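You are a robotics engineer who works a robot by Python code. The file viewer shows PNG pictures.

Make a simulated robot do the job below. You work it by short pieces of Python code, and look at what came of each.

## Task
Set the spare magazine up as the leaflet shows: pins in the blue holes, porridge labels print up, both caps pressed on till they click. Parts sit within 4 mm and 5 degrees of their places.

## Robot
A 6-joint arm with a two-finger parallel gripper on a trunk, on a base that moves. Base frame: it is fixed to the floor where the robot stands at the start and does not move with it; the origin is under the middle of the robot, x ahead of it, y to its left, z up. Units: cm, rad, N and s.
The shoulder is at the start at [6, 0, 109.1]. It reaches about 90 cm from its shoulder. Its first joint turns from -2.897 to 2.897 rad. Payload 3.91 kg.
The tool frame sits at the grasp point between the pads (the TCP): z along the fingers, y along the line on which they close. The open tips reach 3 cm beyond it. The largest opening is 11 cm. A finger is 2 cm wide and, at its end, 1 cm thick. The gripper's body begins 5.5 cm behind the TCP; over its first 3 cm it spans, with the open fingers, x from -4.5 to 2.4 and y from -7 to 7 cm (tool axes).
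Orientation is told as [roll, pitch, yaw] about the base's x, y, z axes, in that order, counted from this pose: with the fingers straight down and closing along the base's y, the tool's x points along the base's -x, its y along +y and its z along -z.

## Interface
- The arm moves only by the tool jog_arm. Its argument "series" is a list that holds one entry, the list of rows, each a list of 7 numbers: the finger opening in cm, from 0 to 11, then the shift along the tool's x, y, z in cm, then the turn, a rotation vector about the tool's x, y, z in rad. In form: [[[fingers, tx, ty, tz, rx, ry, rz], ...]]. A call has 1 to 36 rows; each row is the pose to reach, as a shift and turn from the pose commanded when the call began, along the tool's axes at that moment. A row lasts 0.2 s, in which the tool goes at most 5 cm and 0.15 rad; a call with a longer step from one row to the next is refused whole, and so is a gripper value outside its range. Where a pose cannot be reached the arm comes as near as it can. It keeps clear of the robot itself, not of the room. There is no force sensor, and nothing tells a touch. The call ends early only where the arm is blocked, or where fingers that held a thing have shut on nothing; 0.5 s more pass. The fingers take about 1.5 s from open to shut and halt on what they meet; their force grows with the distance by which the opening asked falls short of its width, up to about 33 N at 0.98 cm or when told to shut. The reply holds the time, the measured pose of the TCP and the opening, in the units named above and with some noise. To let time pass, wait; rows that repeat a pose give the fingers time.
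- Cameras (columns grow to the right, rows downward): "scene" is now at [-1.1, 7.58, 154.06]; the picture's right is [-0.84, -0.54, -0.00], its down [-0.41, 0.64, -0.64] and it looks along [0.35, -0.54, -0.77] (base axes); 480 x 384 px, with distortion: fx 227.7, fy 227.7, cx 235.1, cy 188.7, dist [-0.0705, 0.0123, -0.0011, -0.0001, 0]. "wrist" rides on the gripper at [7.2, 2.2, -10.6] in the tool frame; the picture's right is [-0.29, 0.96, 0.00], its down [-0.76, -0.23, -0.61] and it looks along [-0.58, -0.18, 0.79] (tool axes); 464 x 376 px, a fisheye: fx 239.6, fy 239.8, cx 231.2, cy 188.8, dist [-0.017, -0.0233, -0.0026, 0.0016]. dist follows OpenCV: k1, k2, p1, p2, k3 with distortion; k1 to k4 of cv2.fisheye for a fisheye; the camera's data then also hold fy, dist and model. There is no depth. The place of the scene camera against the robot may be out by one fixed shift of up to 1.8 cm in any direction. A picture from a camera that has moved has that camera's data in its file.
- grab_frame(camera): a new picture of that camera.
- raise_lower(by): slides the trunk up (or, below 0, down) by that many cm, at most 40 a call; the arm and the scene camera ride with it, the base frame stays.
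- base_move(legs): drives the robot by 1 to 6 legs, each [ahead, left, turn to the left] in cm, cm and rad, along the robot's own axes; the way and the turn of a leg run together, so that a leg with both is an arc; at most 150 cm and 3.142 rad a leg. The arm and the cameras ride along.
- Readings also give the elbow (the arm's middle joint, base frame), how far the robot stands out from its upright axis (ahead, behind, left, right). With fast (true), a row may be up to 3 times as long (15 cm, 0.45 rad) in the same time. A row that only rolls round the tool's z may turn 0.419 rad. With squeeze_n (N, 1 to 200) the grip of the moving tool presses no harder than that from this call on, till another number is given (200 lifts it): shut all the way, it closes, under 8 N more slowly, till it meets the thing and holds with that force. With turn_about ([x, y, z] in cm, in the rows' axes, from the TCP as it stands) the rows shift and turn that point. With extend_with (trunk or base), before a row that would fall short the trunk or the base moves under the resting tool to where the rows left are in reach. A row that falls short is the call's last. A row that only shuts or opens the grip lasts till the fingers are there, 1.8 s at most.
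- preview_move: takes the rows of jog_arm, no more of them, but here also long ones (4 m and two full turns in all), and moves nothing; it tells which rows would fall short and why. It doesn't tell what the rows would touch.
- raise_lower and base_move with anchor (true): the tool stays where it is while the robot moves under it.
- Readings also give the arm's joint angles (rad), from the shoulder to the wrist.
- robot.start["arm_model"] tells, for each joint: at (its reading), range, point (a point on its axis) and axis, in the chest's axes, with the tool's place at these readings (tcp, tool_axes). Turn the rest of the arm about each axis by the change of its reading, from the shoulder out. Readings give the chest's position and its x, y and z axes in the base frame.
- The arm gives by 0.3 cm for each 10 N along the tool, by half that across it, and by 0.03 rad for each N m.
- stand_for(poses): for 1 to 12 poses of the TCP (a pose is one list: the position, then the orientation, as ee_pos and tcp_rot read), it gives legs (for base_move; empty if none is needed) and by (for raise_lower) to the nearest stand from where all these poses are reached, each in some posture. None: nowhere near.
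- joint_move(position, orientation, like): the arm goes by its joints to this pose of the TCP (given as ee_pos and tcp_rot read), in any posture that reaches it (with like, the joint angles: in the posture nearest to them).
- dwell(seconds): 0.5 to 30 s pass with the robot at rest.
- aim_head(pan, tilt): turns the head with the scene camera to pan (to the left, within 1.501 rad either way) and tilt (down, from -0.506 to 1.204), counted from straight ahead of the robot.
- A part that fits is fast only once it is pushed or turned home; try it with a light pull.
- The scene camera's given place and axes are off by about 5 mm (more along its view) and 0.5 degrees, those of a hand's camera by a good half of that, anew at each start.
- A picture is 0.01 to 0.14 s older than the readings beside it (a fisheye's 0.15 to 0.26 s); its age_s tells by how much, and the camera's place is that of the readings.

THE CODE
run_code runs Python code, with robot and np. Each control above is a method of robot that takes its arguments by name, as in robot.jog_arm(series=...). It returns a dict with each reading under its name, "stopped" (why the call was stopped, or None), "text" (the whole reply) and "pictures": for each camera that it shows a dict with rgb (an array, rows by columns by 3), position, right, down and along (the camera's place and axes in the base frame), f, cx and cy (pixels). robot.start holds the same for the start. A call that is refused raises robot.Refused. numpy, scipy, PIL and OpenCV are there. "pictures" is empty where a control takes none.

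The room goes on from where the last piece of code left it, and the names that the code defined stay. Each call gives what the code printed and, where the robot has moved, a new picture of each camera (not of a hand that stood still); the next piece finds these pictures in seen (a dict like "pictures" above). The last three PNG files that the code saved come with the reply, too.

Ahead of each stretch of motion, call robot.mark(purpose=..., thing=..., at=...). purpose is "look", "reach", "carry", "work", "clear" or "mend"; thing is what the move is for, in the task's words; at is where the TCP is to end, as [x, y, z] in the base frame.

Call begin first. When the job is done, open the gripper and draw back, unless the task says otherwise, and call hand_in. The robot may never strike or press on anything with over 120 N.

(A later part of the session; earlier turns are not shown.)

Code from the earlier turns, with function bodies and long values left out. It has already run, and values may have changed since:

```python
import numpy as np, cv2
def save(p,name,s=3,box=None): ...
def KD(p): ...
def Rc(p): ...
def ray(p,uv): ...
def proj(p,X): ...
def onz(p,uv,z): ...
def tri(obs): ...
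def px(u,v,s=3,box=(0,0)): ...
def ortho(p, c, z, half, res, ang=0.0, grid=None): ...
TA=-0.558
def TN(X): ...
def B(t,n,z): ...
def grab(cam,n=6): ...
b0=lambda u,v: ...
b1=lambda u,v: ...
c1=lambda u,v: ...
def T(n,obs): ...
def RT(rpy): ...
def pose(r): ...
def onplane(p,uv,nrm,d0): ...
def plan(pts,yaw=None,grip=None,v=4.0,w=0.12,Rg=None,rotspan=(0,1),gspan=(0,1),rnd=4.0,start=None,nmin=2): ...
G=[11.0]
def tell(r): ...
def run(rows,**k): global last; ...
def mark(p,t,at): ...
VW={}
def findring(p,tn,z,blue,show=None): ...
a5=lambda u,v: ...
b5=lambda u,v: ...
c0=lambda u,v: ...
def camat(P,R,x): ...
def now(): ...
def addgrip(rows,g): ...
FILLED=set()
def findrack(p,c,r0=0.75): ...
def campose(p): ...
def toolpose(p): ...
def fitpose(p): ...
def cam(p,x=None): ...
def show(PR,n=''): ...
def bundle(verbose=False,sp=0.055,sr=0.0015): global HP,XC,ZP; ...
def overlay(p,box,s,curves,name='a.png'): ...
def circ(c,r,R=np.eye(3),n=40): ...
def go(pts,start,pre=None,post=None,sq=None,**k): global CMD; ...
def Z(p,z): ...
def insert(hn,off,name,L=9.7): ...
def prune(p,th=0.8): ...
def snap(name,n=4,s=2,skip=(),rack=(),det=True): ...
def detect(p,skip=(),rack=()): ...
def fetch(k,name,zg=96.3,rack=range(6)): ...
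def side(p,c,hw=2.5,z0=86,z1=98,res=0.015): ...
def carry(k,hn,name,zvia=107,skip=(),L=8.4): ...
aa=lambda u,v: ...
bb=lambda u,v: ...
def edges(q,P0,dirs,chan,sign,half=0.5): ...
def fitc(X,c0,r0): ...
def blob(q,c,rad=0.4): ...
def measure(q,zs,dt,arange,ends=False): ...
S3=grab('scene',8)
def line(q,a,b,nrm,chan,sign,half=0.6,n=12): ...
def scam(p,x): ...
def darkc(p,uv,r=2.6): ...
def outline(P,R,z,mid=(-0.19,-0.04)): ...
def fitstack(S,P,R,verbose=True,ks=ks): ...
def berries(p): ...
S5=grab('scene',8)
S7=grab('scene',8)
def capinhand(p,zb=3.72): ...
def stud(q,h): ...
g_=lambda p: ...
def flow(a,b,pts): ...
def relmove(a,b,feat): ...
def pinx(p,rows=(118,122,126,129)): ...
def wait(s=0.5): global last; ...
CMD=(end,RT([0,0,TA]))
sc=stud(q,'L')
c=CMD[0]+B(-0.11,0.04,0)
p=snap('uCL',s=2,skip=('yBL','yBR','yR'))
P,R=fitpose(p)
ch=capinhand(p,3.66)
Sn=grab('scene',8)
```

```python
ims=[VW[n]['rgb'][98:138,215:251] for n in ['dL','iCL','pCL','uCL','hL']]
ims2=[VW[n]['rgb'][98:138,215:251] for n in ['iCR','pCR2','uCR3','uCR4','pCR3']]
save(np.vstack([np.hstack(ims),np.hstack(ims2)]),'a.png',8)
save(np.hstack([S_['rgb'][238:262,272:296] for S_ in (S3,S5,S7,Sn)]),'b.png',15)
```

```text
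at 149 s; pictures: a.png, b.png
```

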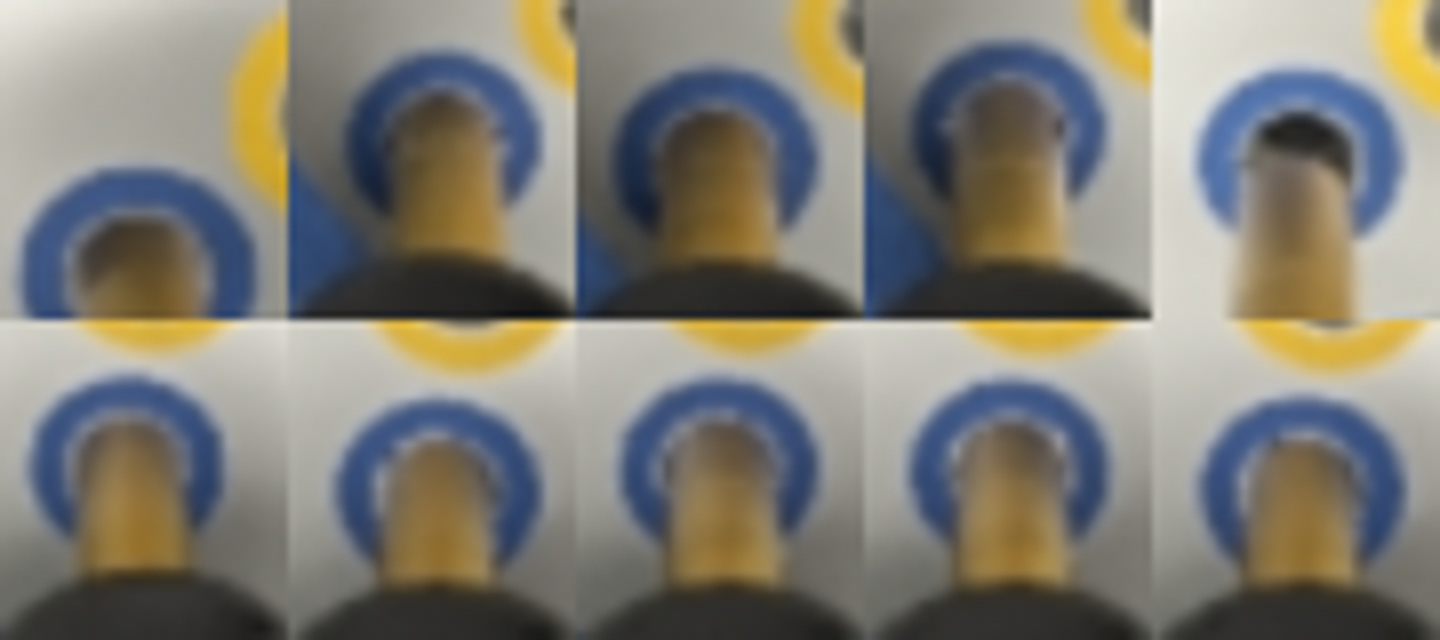

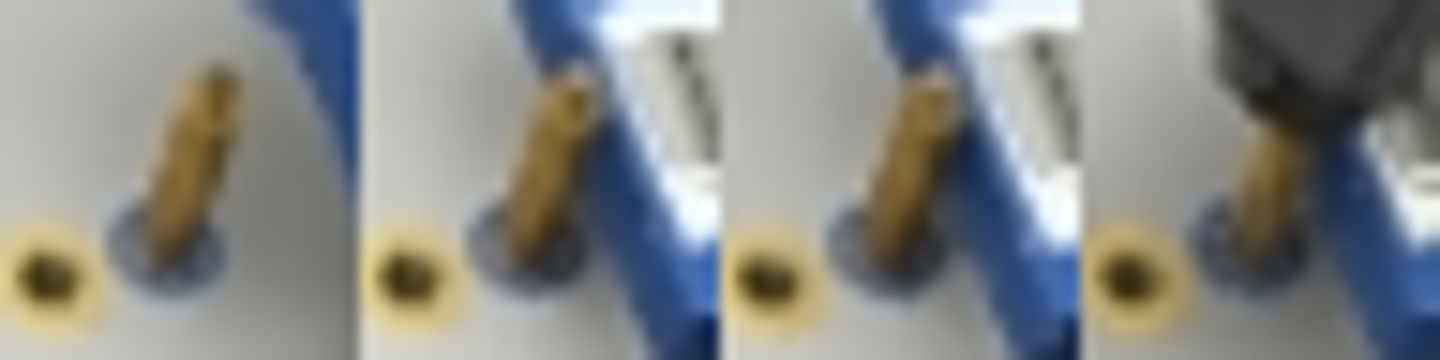

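```python
mark('work','press the second cap and its pin home',Z(CMD[0],98.15))
go([Z(CMD[0]+B(0,-0.05,0),97.3)],CMD,v=0.6)
p=snap('pCL2',s=2,skip=('yBL','yBR','yR')); P,R=fitpose(p); ch=capinhand(p,3.66); print('stud - cap',TN(sc-(P+R@ch)))
```

```text
rows 5
TN [19.664 45.174 98.26 ] rot [0.001 0.001 0.003] grip 1.69 stop None q [-0.211, 0.389, 0.0, 1.936, 0.002, 0.817, 0.208] trunk [-53.1, 5.9] t 150.1
cmd  [19.595 45.039 97.3  ] [0. 0. 0.]
seen ['yL', 'yFL', 'yFR']
uCL 3 rms 0.03 [ 0.022  0.008 -0.02 ] [ 0.139  0.006 -0.032]
pCL2 3 rms 0.06 [ 0.031 -0.055 -0.018] [-0.369 -0.413  0.357]
cam [ 0.167 -0.149  0.128] [-0.745 -4.653 -2.816] rest [88.538  2.418 57.404  0.004 88.573  4.001  0.976  2.957  0.1  ]
cam  [19.489 45.004 98.149] [0.004 0.001 0.001]
read [19.664 45.174 98.26 ] [-0.001  0.001  0.003]
fit  [19.607 45.033 98.186] [0.001 0.001 0.003]
flange centre [-0.061 -0.053] knob far edge 0.8479113203037518
stud - cap [-0.016 -0.088  0.174]
at 150 s; pictures: scene, wrist, w.png
```

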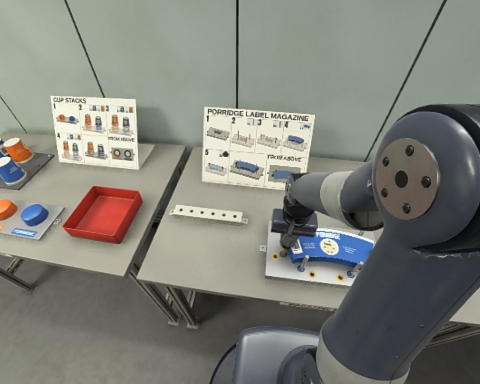

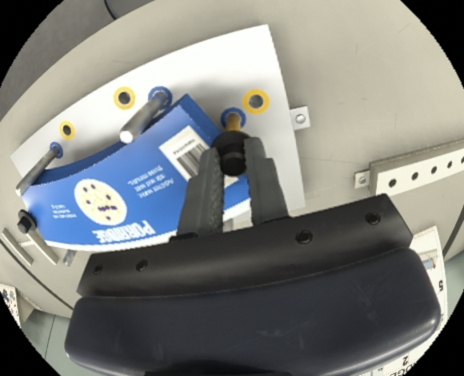

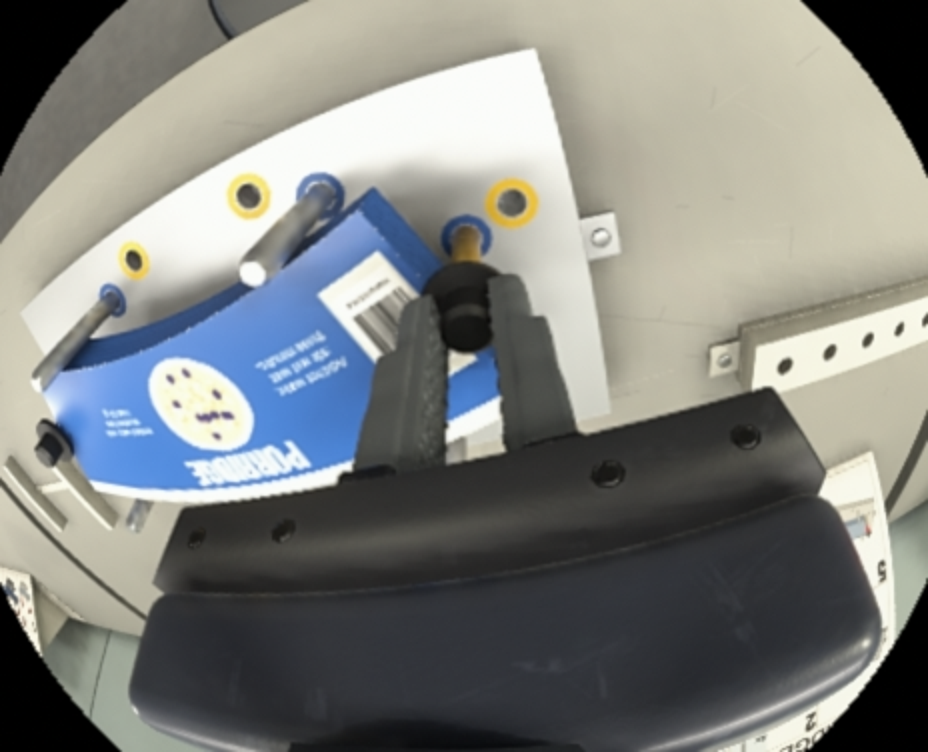

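```python
end=B(22,50,113); mark('clear','spare magazine',end)
st=(Z(CMD[0],98.15),CMD[1]); dz=CMD[1].T@(st[0]-CMD[0]); G[0]=3.6
rows=plan([Z(st[0],105),end],grip=11.0,gspan=(0.2,1),rnd=4,v=3.0,start=st)
rows=[[0.,0,0,0,0,0,0],[3.6,0,0,0,0,0,0]]+rows
rows=[[r_[0]]+[float(a+b) for a,b in zip(r_[1:4],dz)]+r_[4:] for r_ in rows]
run(rows)
p=snap('end',s=3,skip=('yBL','yBR','yR')); q=cam(p)
Rm=RT([0,0,TA+np.pi/2+0.0055]); Pm=B(32.46,47.58,94.6)
cur=[(outline(Pm,Rm,0,(0,0)),(255,0,0))]+[(circ(Z(HP[k],96.45),0.42,n=16),(255,0,0)) for k in ['FL','FR','BL','BR']]+[(circ(Z(HP[k],z),r_,n=24),(0,255,0)) for k in 'LR' for z,r_ in [(95.05,1.6),(96.5,0.75)]]
overlay(q,(50,30,290,175),6,cur)
save(grab('scene',8),'b.png',3)
```

```text
TN [ 21.985  50.124 113.19 ] rot [0.001 0.005 0.002] grip 10.95 stop None q [-0.12, 0.253, 0.0, 1.573, 0.002, 1.321, 0.117] trunk [-53.1, 5.9] t 152.7
seen ['yL', 'yFL', 'yFR']
pCL2 3 rms 0.05 [ 0.027 -0.053 -0.015] [-0.366 -0.415  0.357]
end 3 rms 0.10 [ 0.028 -0.066 -0.036] [-0.826 -0.216 -0.137]
cam [ 0.165 -0.149  0.125] [-0.78  -4.421 -2.815] rest [88.538  2.416 57.404  0.004 88.574  4.001  0.976  2.957  0.101]
cam  [ 22.165  50.027 113.106] [-0.001  0.     0.004]
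read [ 21.985  50.124 113.19 ] [-0.005  0.001  0.002]
fit  [ 22.103  50.009 113.112] [-0.004  0.     0.003]
at 153 s; pictures: scene, wrist, w.png, a.png, b.png
```

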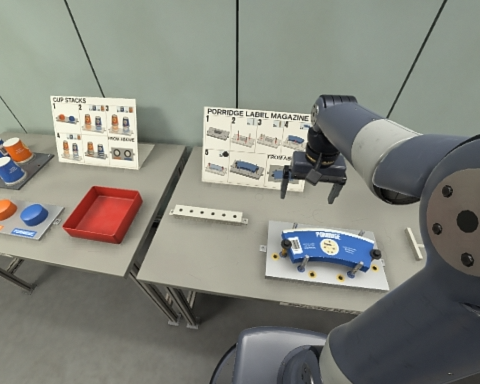

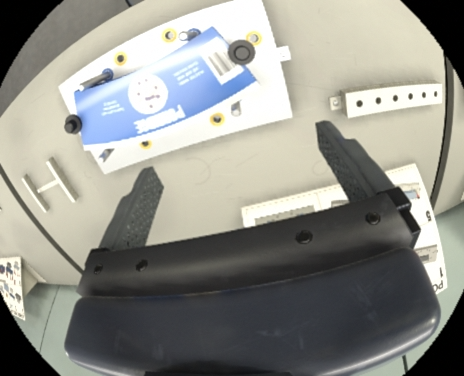

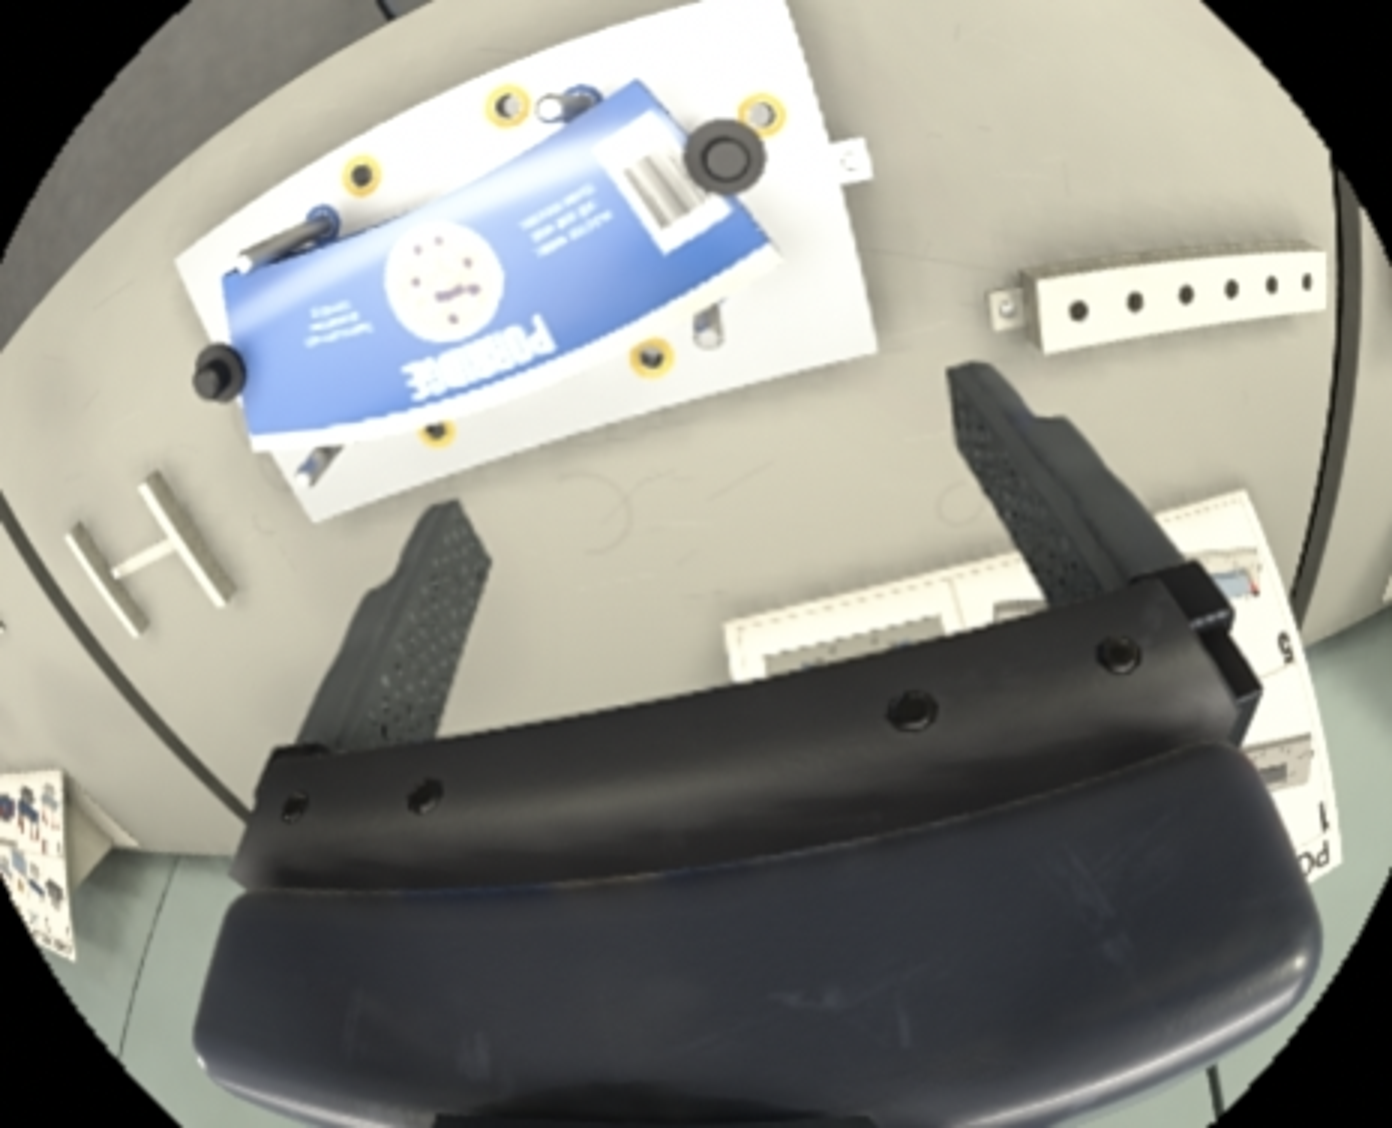

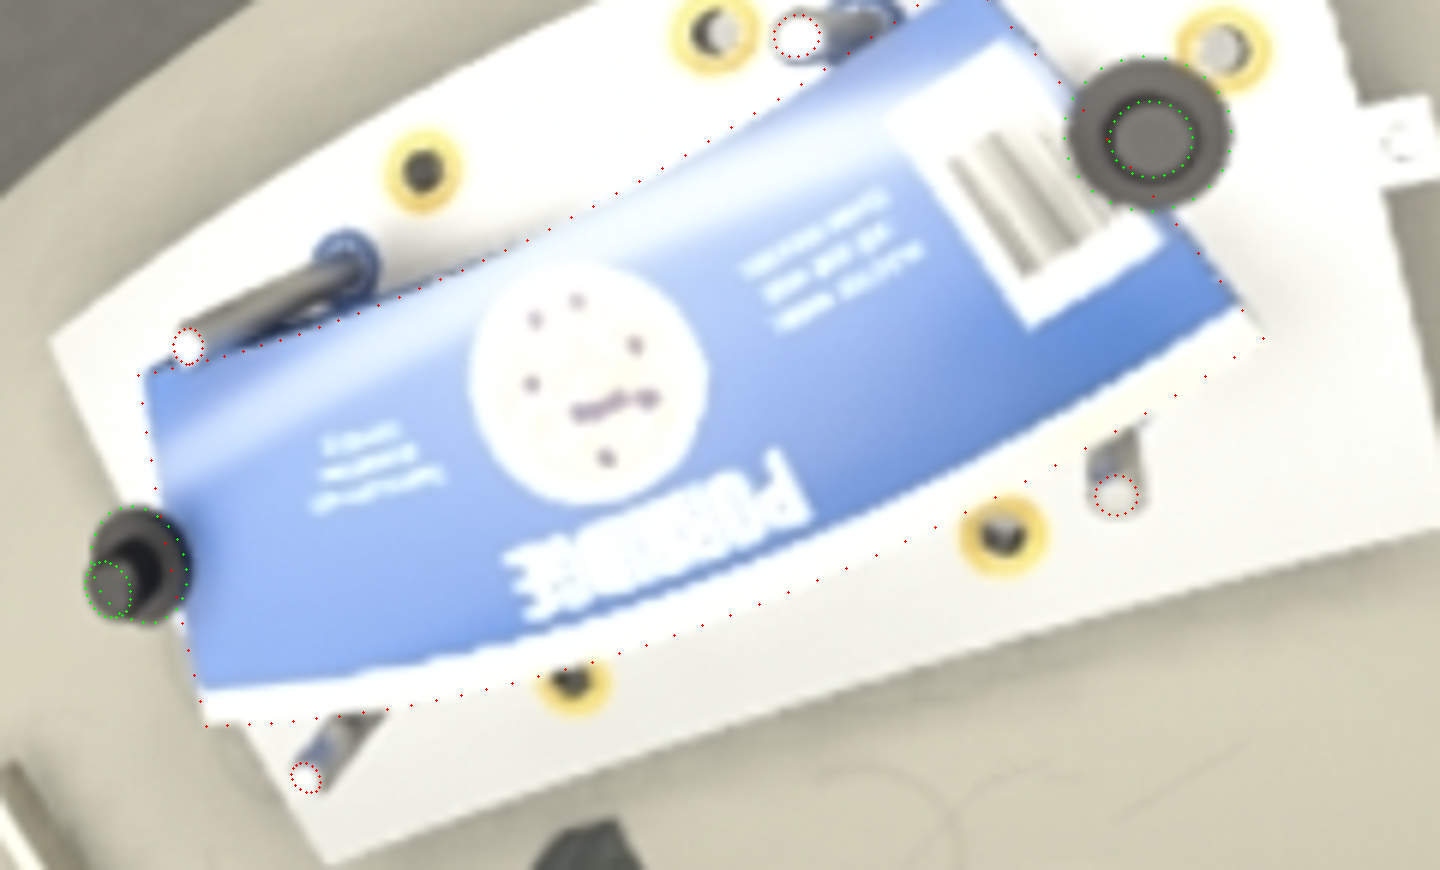

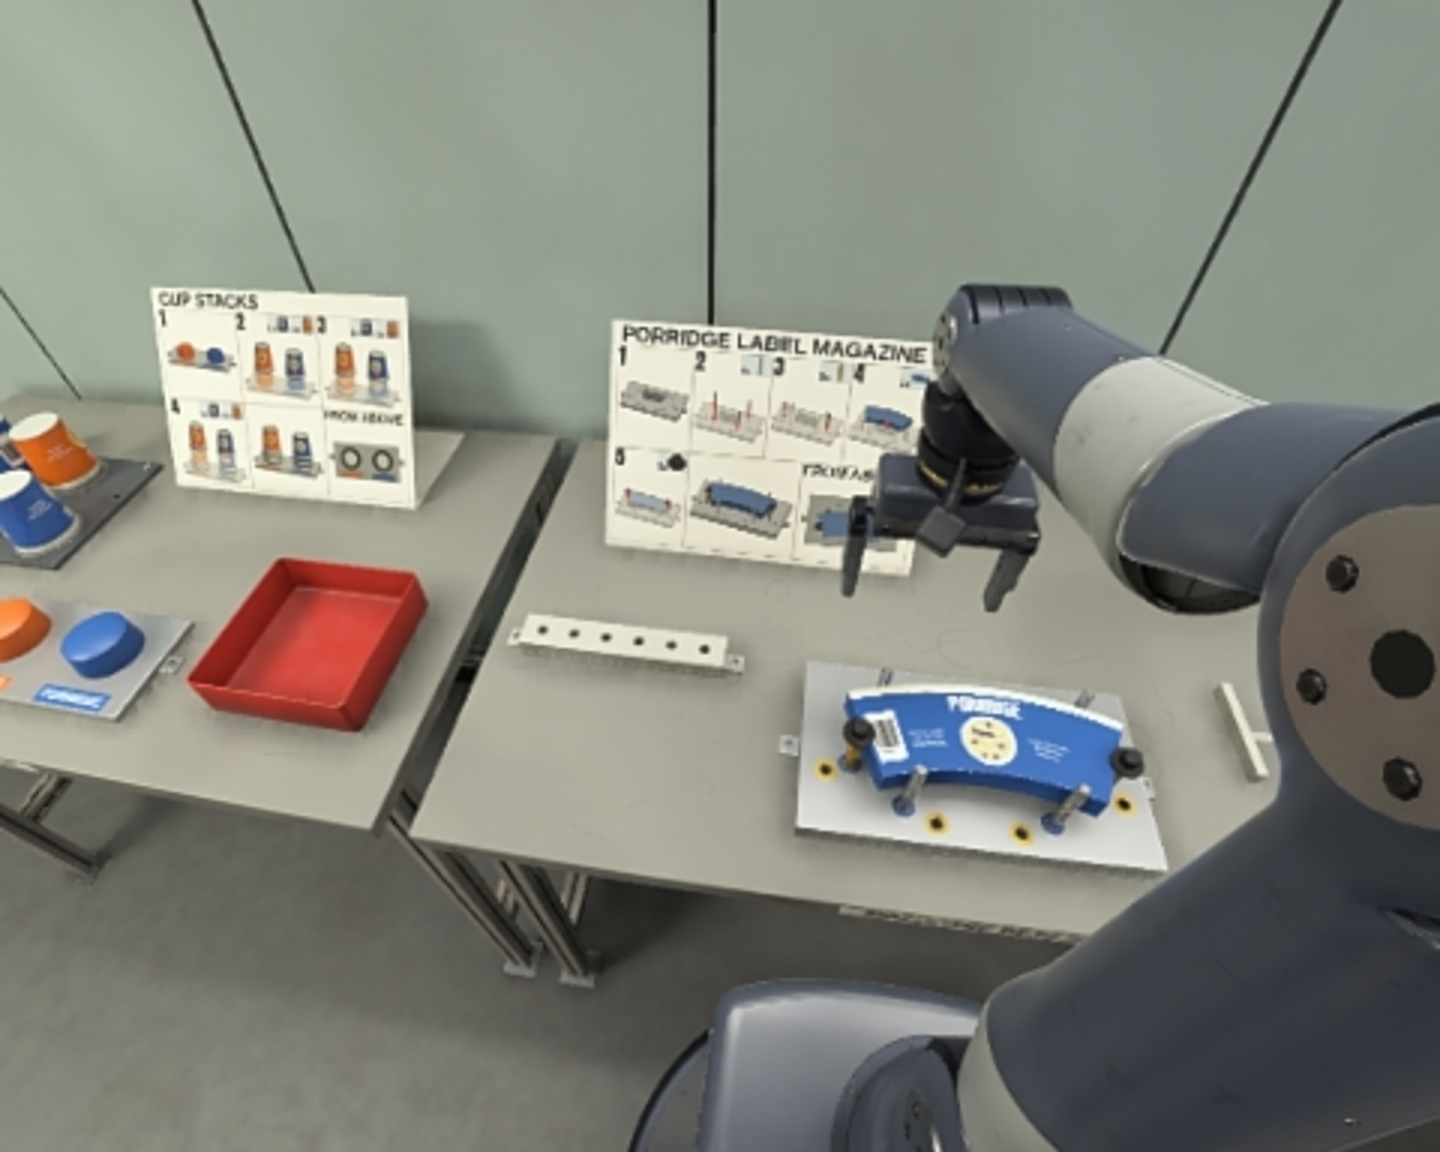

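Request:
hand_in()

```text
Handed in.
```

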